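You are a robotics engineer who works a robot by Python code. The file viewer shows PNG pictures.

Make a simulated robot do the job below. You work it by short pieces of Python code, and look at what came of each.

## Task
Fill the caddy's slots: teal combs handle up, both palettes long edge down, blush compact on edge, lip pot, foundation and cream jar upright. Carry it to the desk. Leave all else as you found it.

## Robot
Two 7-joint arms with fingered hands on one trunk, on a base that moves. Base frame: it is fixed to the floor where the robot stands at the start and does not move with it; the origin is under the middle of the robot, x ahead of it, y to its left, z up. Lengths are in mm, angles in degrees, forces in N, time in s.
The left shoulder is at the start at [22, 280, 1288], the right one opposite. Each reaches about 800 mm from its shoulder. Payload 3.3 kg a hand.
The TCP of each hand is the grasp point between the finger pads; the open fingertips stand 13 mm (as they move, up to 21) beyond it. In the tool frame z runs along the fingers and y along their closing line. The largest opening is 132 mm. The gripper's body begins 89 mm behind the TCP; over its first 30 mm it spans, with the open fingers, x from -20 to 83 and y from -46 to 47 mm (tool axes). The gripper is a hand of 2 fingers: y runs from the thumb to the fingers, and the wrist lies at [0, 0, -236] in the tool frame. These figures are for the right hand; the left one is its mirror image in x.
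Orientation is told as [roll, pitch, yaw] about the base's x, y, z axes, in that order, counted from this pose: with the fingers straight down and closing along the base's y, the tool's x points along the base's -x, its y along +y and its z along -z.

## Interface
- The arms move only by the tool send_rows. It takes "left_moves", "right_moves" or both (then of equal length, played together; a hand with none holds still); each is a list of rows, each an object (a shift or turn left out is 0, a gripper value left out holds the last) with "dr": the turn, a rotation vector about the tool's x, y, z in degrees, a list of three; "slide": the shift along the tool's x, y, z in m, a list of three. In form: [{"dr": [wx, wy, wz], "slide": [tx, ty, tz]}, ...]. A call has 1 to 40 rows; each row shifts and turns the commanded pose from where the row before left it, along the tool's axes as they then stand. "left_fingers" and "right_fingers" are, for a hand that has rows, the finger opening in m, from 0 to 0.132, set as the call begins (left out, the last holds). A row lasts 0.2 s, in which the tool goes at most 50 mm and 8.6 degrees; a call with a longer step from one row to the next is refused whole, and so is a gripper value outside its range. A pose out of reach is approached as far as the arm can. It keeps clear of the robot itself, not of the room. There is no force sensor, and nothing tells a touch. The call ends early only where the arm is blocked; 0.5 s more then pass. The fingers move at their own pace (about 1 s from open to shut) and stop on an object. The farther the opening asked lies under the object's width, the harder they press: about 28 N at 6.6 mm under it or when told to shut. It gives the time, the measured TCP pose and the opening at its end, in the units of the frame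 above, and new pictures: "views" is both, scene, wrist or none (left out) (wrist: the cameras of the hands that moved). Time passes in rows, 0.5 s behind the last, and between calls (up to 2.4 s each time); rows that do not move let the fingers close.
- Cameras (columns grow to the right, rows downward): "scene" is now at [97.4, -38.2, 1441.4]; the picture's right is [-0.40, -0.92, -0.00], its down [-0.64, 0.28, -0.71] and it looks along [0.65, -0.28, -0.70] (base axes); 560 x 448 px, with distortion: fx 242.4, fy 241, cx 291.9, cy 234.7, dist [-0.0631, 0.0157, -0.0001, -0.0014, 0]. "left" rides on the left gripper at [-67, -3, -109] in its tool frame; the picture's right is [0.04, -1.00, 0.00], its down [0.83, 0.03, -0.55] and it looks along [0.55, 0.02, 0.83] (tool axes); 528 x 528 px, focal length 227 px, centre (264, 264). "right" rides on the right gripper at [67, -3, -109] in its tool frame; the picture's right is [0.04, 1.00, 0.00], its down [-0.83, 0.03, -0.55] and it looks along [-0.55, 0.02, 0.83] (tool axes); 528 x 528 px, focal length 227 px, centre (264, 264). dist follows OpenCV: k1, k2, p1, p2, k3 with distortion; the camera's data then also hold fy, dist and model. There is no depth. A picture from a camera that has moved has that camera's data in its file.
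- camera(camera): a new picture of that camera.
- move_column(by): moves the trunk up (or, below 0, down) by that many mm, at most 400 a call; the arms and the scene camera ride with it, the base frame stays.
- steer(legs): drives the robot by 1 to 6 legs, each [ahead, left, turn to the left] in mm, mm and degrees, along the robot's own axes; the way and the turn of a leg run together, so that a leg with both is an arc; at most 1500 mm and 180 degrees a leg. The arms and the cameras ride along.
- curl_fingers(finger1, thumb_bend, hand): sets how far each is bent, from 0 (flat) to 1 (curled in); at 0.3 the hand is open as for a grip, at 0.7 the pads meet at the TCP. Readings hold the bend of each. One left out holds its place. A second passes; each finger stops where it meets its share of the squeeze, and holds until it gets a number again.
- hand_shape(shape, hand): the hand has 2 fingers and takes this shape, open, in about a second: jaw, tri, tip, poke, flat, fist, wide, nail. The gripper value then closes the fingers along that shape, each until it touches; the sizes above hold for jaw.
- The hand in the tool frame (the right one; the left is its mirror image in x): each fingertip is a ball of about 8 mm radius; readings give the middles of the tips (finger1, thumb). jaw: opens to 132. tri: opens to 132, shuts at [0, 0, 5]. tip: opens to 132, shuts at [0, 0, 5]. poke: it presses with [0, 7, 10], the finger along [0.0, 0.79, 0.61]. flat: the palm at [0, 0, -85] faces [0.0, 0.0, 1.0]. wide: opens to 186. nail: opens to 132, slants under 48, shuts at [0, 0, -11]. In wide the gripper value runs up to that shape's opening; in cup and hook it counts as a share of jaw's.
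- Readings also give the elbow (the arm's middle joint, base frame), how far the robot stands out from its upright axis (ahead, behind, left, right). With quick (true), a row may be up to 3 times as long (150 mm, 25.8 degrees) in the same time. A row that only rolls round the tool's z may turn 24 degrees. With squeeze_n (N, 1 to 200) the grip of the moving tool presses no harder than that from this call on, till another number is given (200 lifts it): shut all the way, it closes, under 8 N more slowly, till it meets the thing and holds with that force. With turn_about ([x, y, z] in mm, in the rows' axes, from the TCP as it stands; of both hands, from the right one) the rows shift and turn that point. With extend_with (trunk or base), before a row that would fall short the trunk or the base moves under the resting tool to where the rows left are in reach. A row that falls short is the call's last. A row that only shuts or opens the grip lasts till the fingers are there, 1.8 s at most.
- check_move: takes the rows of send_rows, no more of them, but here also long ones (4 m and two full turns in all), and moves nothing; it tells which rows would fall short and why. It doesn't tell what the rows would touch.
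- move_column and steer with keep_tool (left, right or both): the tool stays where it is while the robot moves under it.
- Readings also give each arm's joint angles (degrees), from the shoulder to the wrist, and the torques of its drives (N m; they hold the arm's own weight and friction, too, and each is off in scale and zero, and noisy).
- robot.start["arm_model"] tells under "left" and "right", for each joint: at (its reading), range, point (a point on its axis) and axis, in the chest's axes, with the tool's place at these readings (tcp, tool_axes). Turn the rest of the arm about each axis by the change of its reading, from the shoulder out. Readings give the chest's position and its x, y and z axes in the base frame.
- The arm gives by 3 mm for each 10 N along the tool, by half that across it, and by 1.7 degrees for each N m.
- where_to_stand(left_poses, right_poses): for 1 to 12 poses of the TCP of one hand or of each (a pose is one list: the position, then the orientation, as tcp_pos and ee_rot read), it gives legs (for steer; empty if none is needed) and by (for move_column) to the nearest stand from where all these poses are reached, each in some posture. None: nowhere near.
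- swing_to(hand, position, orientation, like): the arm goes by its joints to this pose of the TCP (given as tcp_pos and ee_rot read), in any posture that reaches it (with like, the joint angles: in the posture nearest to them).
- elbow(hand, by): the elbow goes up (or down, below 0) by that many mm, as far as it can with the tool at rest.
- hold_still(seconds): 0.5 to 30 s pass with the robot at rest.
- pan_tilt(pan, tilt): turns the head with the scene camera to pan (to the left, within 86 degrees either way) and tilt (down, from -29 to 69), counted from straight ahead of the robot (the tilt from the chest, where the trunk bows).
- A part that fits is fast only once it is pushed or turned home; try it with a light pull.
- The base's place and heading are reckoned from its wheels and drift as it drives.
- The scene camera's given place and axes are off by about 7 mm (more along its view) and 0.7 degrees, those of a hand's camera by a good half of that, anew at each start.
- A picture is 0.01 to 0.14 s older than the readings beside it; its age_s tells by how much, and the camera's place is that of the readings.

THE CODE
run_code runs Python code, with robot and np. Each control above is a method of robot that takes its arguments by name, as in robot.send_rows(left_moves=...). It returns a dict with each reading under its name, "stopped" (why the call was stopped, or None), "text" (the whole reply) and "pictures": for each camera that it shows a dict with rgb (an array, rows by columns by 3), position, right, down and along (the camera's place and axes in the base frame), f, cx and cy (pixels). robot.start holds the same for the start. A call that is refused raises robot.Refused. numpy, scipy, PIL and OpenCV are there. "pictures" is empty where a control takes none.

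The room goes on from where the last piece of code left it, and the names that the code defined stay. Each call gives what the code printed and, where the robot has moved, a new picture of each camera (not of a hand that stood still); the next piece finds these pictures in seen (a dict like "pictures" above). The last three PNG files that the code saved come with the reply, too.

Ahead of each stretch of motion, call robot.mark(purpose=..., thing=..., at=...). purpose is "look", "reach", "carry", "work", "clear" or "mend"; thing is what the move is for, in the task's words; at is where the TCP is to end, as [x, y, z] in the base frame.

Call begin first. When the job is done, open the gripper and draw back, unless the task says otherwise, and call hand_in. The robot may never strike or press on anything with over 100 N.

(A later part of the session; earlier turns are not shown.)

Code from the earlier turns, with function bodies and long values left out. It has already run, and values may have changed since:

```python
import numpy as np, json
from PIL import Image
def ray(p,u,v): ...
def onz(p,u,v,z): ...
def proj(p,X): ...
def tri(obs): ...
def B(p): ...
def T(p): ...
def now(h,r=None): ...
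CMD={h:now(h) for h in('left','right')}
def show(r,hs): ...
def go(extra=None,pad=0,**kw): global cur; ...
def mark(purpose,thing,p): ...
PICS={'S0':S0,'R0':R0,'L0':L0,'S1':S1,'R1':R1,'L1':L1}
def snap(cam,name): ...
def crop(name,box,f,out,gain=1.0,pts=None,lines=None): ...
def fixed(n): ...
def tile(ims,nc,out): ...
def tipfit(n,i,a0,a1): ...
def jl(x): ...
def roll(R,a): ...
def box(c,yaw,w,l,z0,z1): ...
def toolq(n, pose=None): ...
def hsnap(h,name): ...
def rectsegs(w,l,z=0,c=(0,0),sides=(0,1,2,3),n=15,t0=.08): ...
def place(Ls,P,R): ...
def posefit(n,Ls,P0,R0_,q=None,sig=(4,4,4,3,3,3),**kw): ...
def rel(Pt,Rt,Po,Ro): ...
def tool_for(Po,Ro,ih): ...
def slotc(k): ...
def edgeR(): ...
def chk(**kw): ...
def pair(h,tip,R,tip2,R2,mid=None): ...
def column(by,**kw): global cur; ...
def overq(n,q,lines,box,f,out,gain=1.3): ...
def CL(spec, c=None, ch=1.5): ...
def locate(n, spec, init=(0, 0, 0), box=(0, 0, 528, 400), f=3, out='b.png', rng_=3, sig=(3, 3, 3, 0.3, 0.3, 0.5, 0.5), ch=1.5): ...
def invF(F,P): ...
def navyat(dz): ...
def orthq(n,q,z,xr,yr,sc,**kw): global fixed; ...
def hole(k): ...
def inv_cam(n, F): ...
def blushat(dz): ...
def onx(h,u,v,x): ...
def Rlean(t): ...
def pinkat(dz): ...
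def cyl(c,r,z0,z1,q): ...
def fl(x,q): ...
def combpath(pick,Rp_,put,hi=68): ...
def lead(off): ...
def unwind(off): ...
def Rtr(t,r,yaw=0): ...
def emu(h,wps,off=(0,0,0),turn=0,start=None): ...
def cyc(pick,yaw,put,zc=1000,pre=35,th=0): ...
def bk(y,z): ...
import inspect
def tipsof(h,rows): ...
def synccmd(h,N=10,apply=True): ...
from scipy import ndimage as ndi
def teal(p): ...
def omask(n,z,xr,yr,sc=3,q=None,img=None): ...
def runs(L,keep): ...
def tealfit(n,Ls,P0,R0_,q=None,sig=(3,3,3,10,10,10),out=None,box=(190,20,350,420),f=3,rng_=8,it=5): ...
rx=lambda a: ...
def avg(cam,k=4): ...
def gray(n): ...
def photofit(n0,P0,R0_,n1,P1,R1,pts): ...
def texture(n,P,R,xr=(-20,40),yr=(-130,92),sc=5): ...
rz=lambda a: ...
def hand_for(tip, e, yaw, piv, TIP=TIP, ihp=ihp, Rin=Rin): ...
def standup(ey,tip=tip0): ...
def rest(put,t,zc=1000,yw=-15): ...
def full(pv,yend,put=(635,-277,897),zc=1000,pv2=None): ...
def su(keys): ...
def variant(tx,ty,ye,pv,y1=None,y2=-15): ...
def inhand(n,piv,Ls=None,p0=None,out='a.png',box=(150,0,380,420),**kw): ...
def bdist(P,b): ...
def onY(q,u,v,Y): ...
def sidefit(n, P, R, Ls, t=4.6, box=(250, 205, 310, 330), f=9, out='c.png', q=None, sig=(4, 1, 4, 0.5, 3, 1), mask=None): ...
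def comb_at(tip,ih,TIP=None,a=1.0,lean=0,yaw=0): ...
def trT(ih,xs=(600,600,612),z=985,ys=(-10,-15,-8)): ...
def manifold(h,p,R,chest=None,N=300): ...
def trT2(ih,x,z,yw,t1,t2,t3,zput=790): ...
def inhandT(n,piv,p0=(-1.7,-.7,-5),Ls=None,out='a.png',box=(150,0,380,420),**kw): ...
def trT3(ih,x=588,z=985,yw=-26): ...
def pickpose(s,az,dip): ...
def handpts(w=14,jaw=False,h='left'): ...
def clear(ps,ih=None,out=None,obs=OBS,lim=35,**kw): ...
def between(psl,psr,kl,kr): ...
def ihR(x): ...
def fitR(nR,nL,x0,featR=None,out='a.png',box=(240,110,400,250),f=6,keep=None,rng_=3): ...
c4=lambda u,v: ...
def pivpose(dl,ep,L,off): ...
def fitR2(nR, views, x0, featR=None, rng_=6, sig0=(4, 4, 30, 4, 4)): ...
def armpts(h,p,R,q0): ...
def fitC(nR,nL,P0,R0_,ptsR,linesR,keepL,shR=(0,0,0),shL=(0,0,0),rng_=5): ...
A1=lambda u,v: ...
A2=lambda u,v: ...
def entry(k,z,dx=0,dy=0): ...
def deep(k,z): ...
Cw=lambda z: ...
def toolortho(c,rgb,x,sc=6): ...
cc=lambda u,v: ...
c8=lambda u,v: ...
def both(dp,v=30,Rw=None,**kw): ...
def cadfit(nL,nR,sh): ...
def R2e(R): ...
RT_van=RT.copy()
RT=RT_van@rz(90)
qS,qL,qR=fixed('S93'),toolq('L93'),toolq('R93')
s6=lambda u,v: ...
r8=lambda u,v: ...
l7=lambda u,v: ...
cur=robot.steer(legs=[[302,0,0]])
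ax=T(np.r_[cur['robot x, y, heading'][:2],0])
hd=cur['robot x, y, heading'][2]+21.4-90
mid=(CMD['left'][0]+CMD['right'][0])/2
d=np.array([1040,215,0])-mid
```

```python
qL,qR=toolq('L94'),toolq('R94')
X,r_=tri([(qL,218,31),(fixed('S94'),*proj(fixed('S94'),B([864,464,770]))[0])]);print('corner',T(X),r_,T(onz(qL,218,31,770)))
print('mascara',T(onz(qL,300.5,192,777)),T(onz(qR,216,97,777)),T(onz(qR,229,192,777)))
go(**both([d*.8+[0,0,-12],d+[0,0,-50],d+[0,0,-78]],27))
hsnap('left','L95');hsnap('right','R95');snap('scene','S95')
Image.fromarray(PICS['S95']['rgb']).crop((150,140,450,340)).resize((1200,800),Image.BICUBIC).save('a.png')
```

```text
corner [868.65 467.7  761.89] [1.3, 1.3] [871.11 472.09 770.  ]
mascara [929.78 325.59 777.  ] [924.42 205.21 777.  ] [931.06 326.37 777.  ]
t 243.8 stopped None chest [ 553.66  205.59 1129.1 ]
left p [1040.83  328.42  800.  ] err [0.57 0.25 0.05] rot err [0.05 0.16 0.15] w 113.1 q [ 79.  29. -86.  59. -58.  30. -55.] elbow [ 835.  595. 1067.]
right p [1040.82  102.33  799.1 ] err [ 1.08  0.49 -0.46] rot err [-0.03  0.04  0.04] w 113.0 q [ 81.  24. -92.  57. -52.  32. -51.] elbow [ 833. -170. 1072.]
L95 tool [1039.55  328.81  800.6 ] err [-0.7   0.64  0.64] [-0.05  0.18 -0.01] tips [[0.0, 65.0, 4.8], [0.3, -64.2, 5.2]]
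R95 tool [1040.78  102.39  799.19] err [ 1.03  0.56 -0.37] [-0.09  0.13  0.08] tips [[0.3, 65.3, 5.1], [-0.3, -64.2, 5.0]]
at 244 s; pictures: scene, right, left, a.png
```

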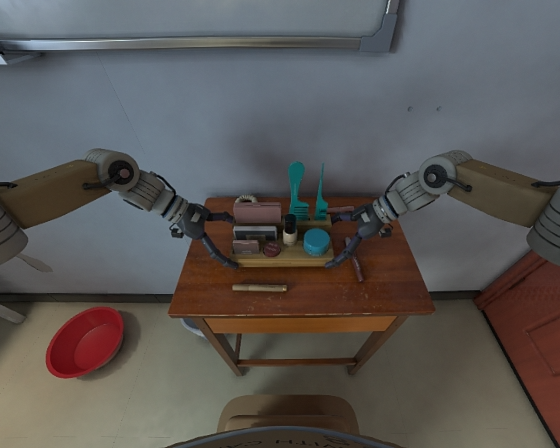

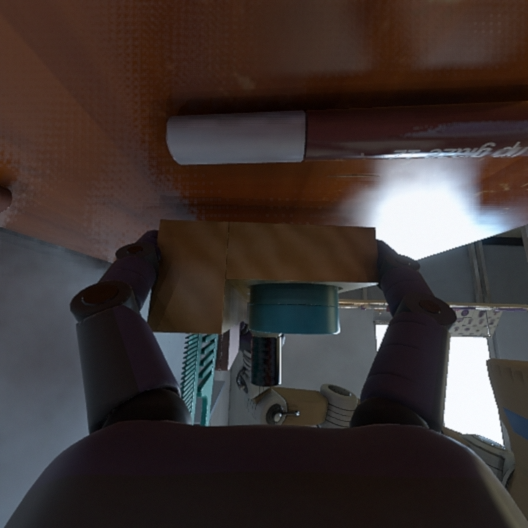

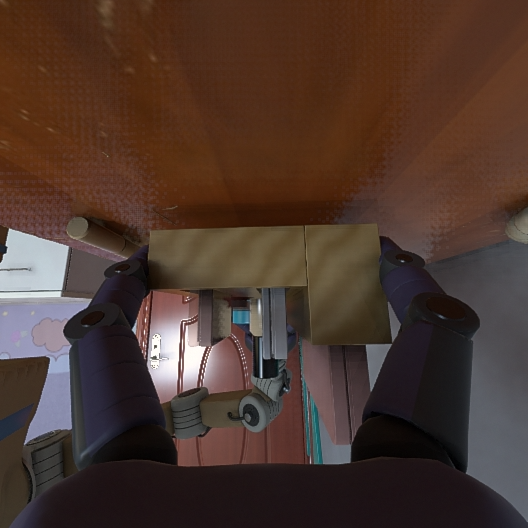

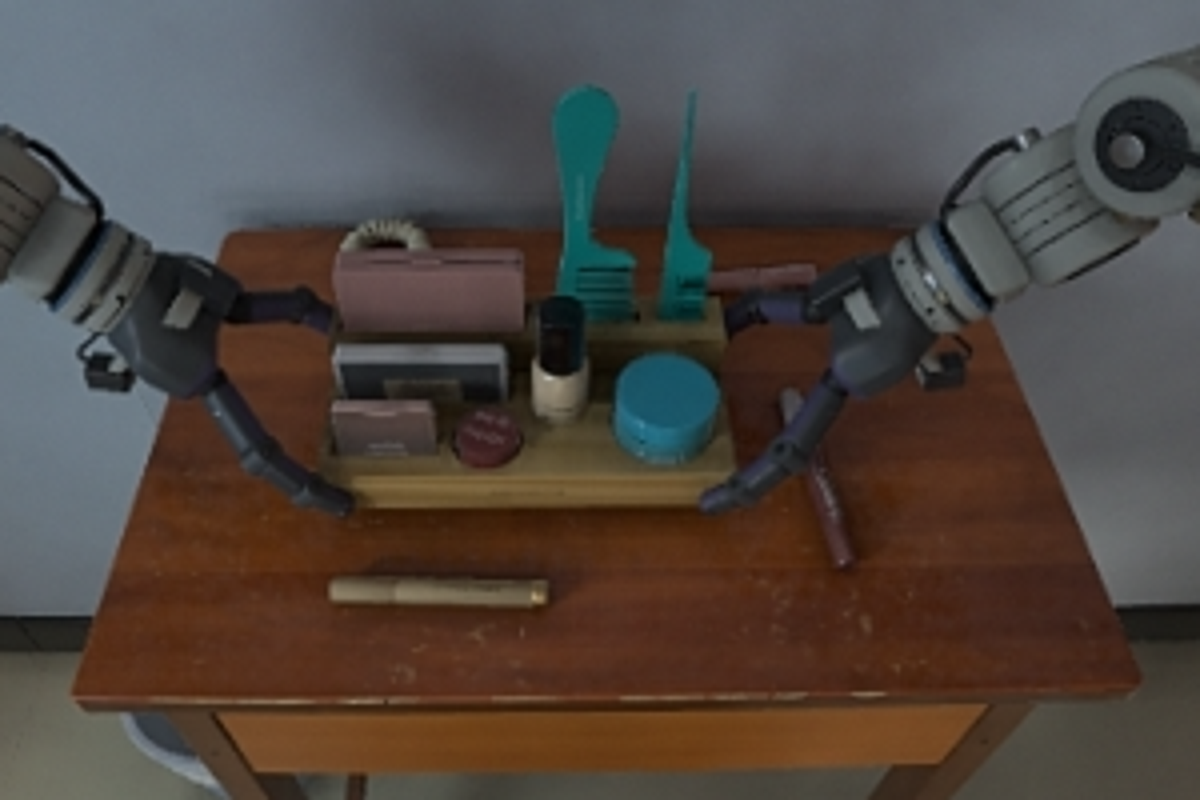

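```python
a=crop('L94',(280,165,380,225),8,'a.png',gain=1.5);b=crop('L95',(55,190,195,250),6,'a.png',gain=1.7);tile([a,b],1,'a.png')
q4,q5=toolq('L94'),toolq('L95')
for nm,o in dict(masc=[(q4,300.5,192.5),(q5,78,227.5)],scratch=[(q4,347,183.5),(q5,170,208.5)],pen=[(toolq('R95'),305,136.5),(fixed('S93'),*s6(856,277)),(toolq('L93'),*l7(555,703))]).items():
    X,r_=tri(o);print(nm,T(X).round(1),r_)
o,d1=ray(toolq('R95'),305,111);o,d2=ray(toolq('R95'),305,162);print('pen diameter',np.linalg.norm(X-o)*np.linalg.norm(d1-d2))
# best height for the desk's texture between the two left pictures
def gtex(n): a=np.log(PICS[n]['rgb'].astype(float)[...,1]+10);return ndi.gaussian_filter(a,1)-ndi.gaussian_filter(a,4)
for z in (764,766,768,770,772,774):
    A=omask('L94',z,(880,1000),(300,455),2,img=gtex('L94'));Bm=omask('L95',z,(880,1000),(300,455),2,img=gtex('L95'));k=np.ones_like(A,bool);k[100:190,235:]=False
    print(z,np.corrcoef(A[k],Bm[k])[0,1].round(3),end=' | ')
```

```text
masc [929.8 325.2 776.7] [0.6, 0.6]
scratch [983.4 322.  765.6] [1.0, 1.0]
pen [1032.    41.7  776.8] [3.2, 1.3, 1.9]
pen diameter 14.739750248606518
764 -0.002 | 766 0.013 | 768 0.041 | 770 0.099 | 772 0.025 | 774 -0.007 |
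at 244 s; pictures: a.png
```

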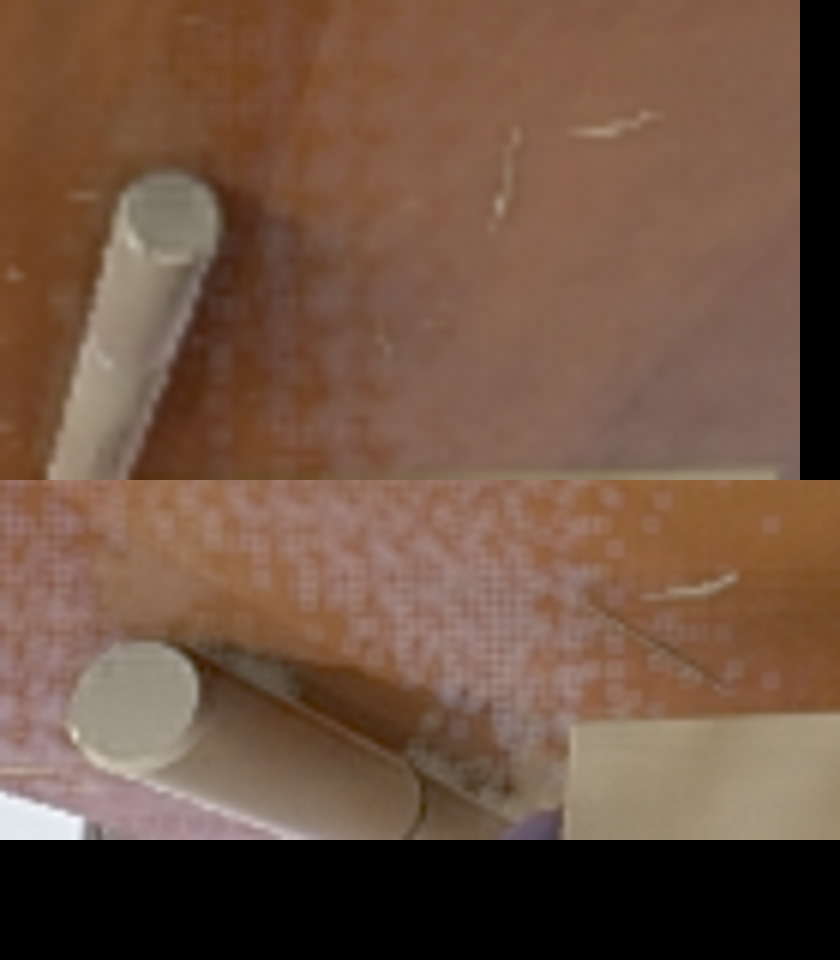

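```python
t0=(cur['left_joint torques'],cur['right_joint torques'])
go(**both([[0,0,-9],[0,0,-15.6]],4.5))
print(t0,cur['left_joint torques'],cur['right_joint torques'],sep='\n')
hsnap('left','L96');hsnap('right','R96')
tile([crop(n,(90,150,440,330),2,'a.png',gain=1.8) for n in ('L95','R95','L96','R96')],2,'a.png')
```

```text
t 245.1 stopped None chest [ 553.19  205.95 1128.4 ]
left p [1039.93  327.96  787.5 ] err [-0.32 -0.21  3.15] rot err [-0.25  0.23 -0.12] w 112.7 q [ 78.  27. -88.  56. -56.  31. -57.] elbow [ 836.  591. 1063.]
right p [1041.24  101.53  785.3 ] err [ 1.5  -0.31  1.34] rot err [ 0.07 -0.03  0.07] w 112.7 q [ 80.  23. -92.  56. -51.  32. -52.] elbow [ 837. -168. 1066.]
([17.26, -0.69, 7.42, 2.18, 1.49, 1.69, -0.17], [20.46, -1.34, 7.48, 0.6, 1.55, 1.33, 0.08])
[13.86, -0.53, 4.61, 1.17, 0.69, 0.29, -0.18]
[16.73, -1.46, 4.68, 0.94, 0.37, 0.77, -0.06]
L96 tool [1038.51  328.26  786.81] err [-1.74  0.09  2.46] [-0.24  0.19 -0.07] tips [[0.0, 65.0, 4.8], [0.3, -64.2, 5.2]]
R96 tool [1039.72  101.5   786.57] err [-0.02 -0.34  2.62] [0.14 0.02 0.04] tips [[0.3, 65.3, 5.1], [-0.3, -64.9, 4.6]]
at 245 s; pictures: scene, right, left, a.png
```

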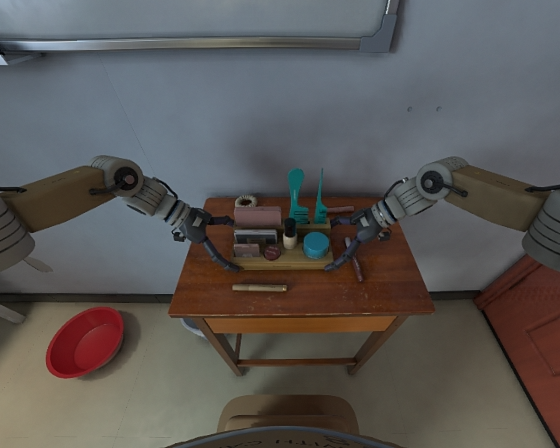

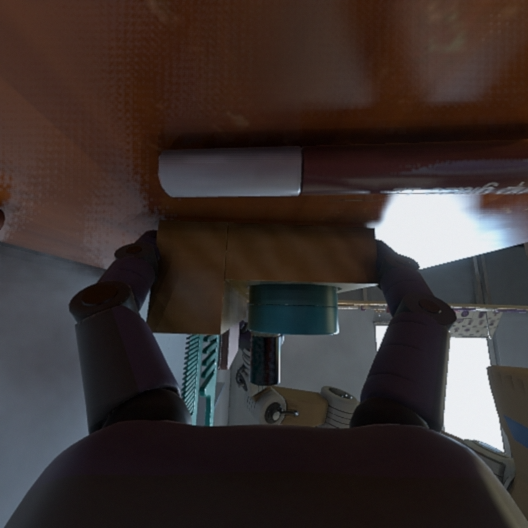

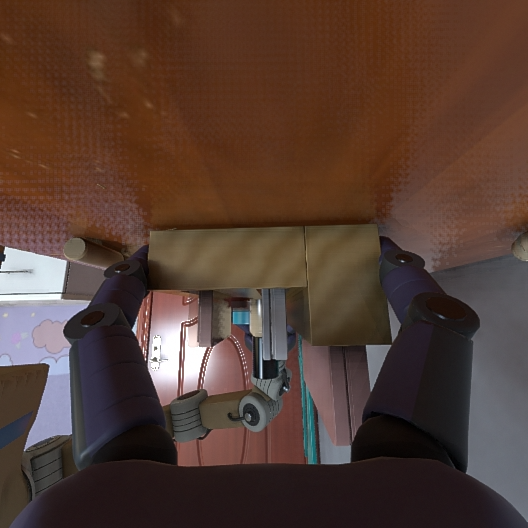

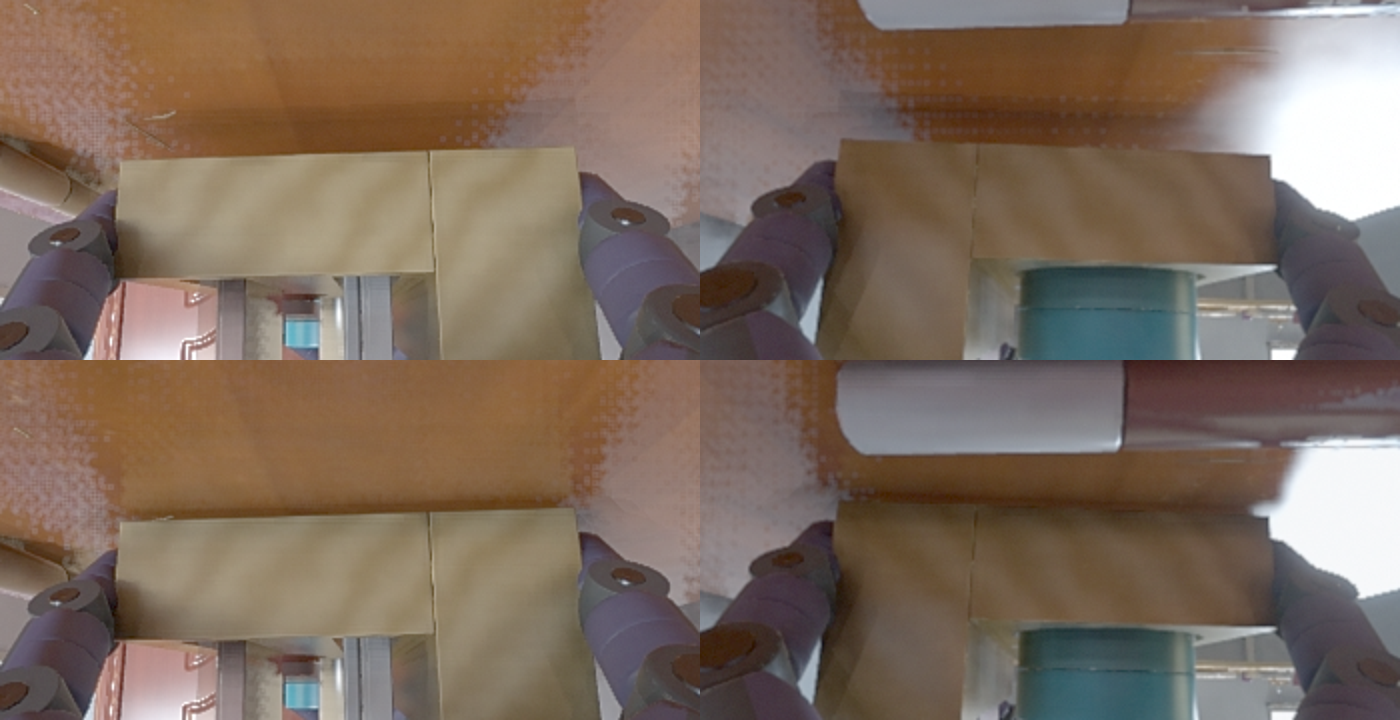

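```python
mark('clear','caddy',CMD['right'][0]+[-120,-75,130])
cur=robot.send_rows(left_moves=[{}],right_moves=[{}],left_fingers=0.132,right_fingers=0.132);show(cur,['left','right'])
assert min(cur['left_gripper_width'],cur['right_gripper_width'])>125
w={h:[(CMD[h][0]+[0,s*30,30],CMD[h][1],16),(CMD[h][0]+[-25,s*60,75],CMD[h][1],30),(CMD[h][0]+[-120,s*75,130],CMD[h][1],40)] for h,s in (('left',1),('right',-1))}
chk(**w);go(**w)
snap('scene','S97');hsnap('left','L97');hsnap('right','R97')
crop('S97',(205,150,375,300),7,'a.png',gain=1.4)
```

```text
t 247.1 stopped None chest [ 553.12  206.13 1128.2 ]
left p [1040.98  328.58  783.6 ] err [ 0.72  0.42 -0.75] rot err [-0.14  0.01 -0.01] w 131.4 q [ 78.  27. -88.  55. -56.  32. -57.] elbow [ 839.  589. 1061.]
right p [1040.19  102.29  783.5 ] err [ 0.44  0.46 -0.46] rot err [-0.03  0.04  0.04] w 131.7 q [ 80.  23. -92.  56. -51.  32. -52.] elbow [ 834. -168. 1065.]
9 rows: ok
t 249.3 stopped None chest [ 552.27  206.12 1127.2 ]
left p [920.12 404.84 915.  ] err [-0.13  1.68  0.65] rot err [ 0.06 -0.13  0.13] w 131.4 q [ 81.  61. -70. 108. -65.  27. -35.] elbow [ 737.  723. 1106.]
right p [919.77  26.42 915.6 ] err [ 0.03 -0.41  1.64] rot err [-0.13 -0.1  -0.2 ] w 131.7 q [ 85.  57. -76. 109. -61.  25. -31.] elbow [ 740. -309. 1112.]
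L97 tool [919.05 403.72 914.3 ] err [-1.2   0.55 -0.05] [-0.11 -0.02  0.02] tips [[-0.2, 73.9, 5.0], [0.5, -75.4, 5.3]]
R97 tool [919.75  26.49 913.99] err [ 0.   -0.35  0.03] [-0.18 -0.06 -0.08] tips [[-1.0, 74.2, 5.4], [0.1, -74.7, 5.6]]
at 249 s; pictures: scene, right, left, a.png
```

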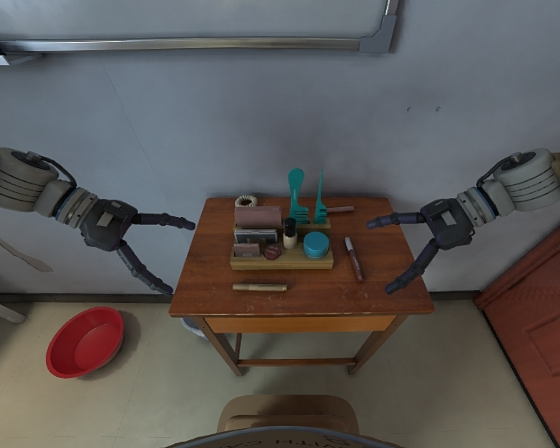

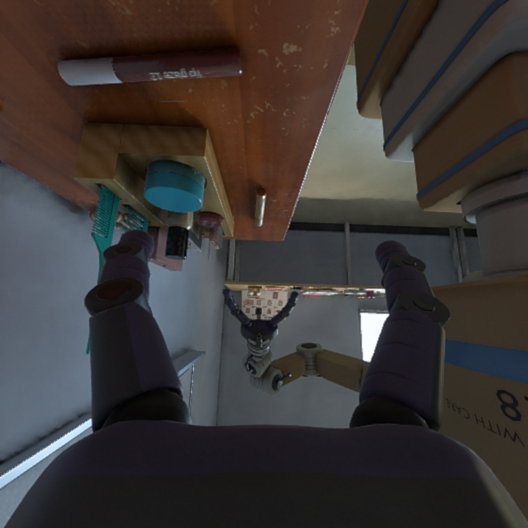

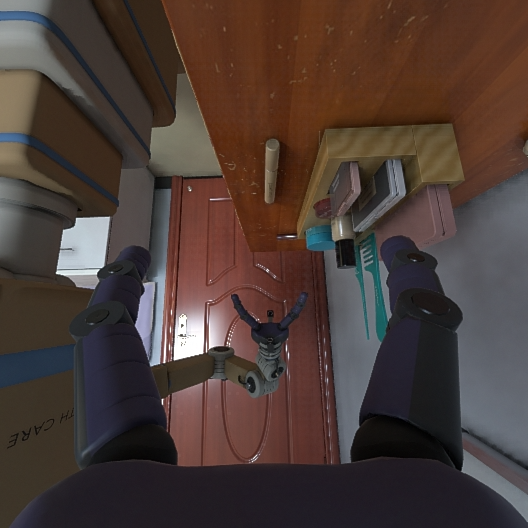

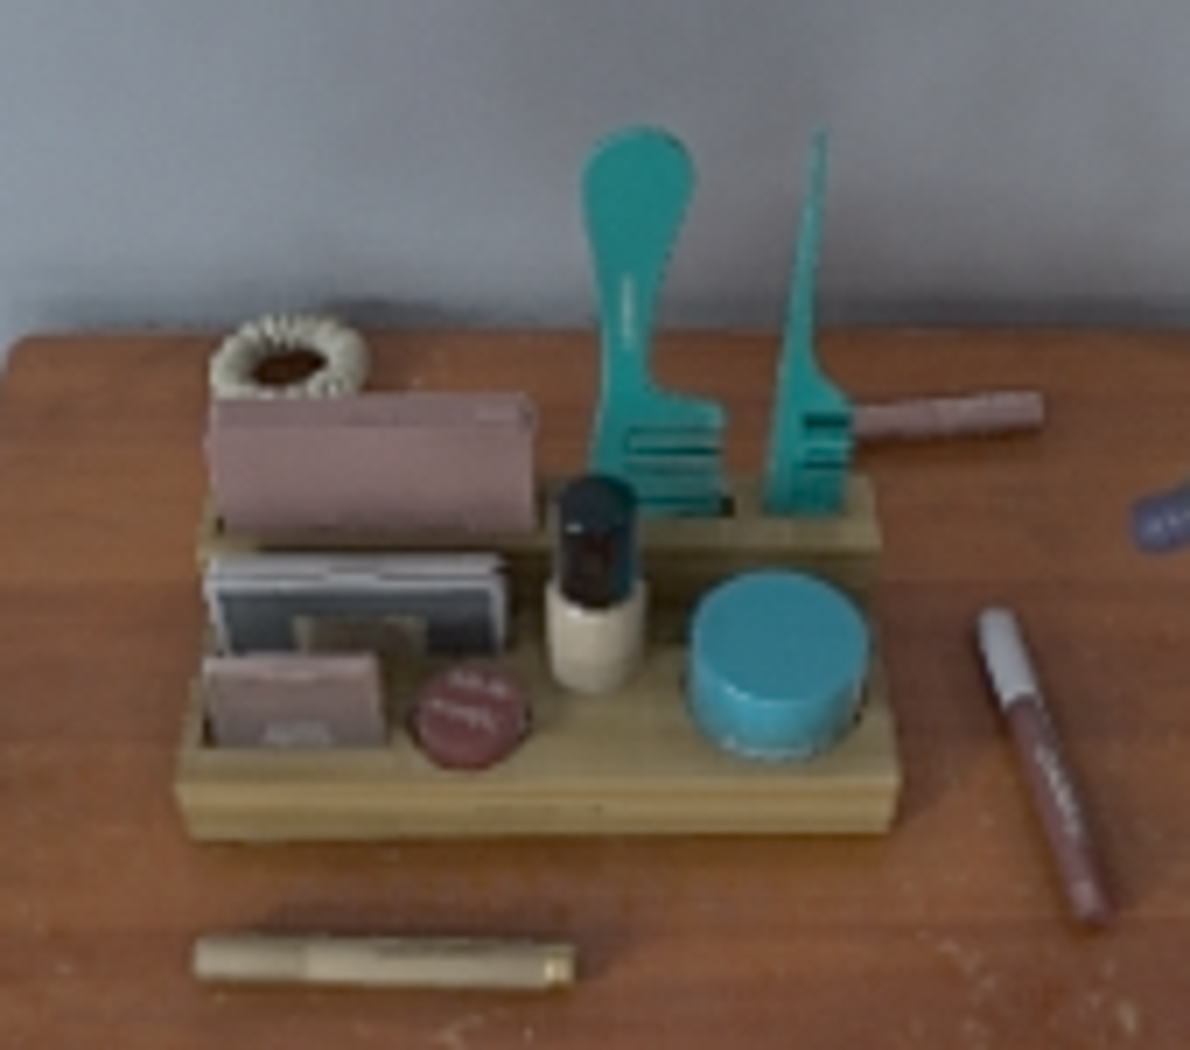

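```python
crop('L97',(290,110,480,350),5,'a.png',gain=1.5)
a=orthq('S93',fixed('S93'),776,(840,1280),(-140,480),1.0,grid=40);b=orthq('S97',fixed('S97'),776,(840,1280),(-140,480),1.0,grid=40);tile([a,b],2,'b.png')
RT_desk=RT.copy();RT=RT_van
ims=[orthq(n,fixed(n),756,(480,880),(-820,160),0.62,grid=0) for n in ('S0','S91')];tile(ims,1,'c.png');RT=RT_desk
```

```text
Traceback (most recent call last):
  File "code181", line 5, in <module>
    ims=[orthq(n,fixed(n),756,(480,880),(-820,160),0.62,grid=0) for n in ('S0','S91')];tile(ims,1,'c.png');RT=RT_desk
                 ~~~~~^^^
  File "code15", line 3, in fixed
    p=PICS[n] if isinstance(n,str) else n
      ~~~~^^^
KeyError: 'S91'
at 249 s; pictures: a.png, b.png
```

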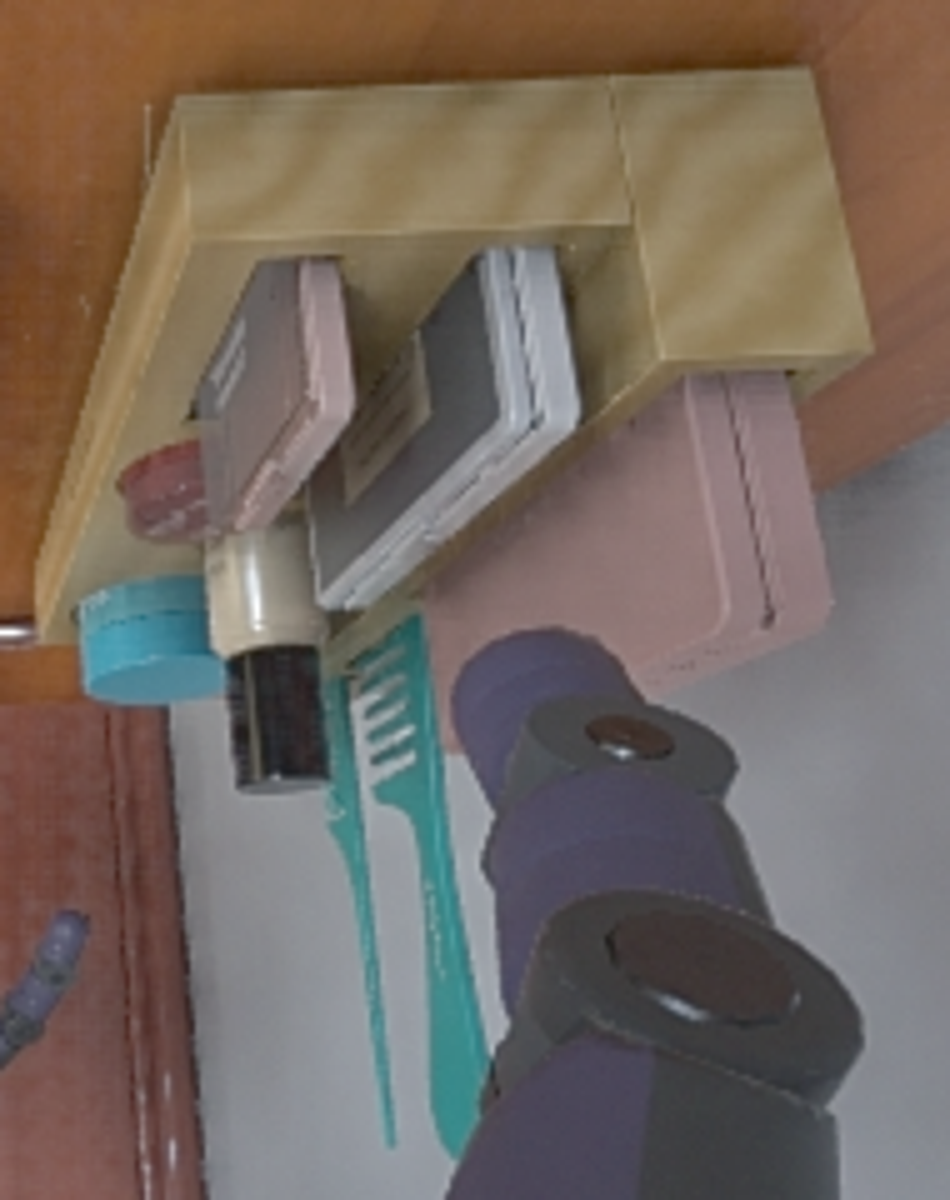

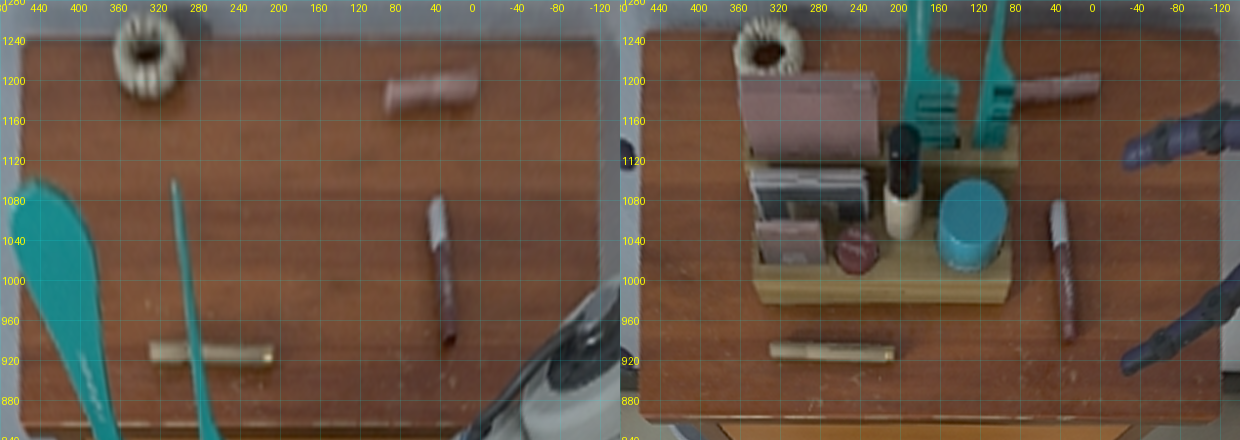

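Request:
hand_in()

```text
Handed in.
```

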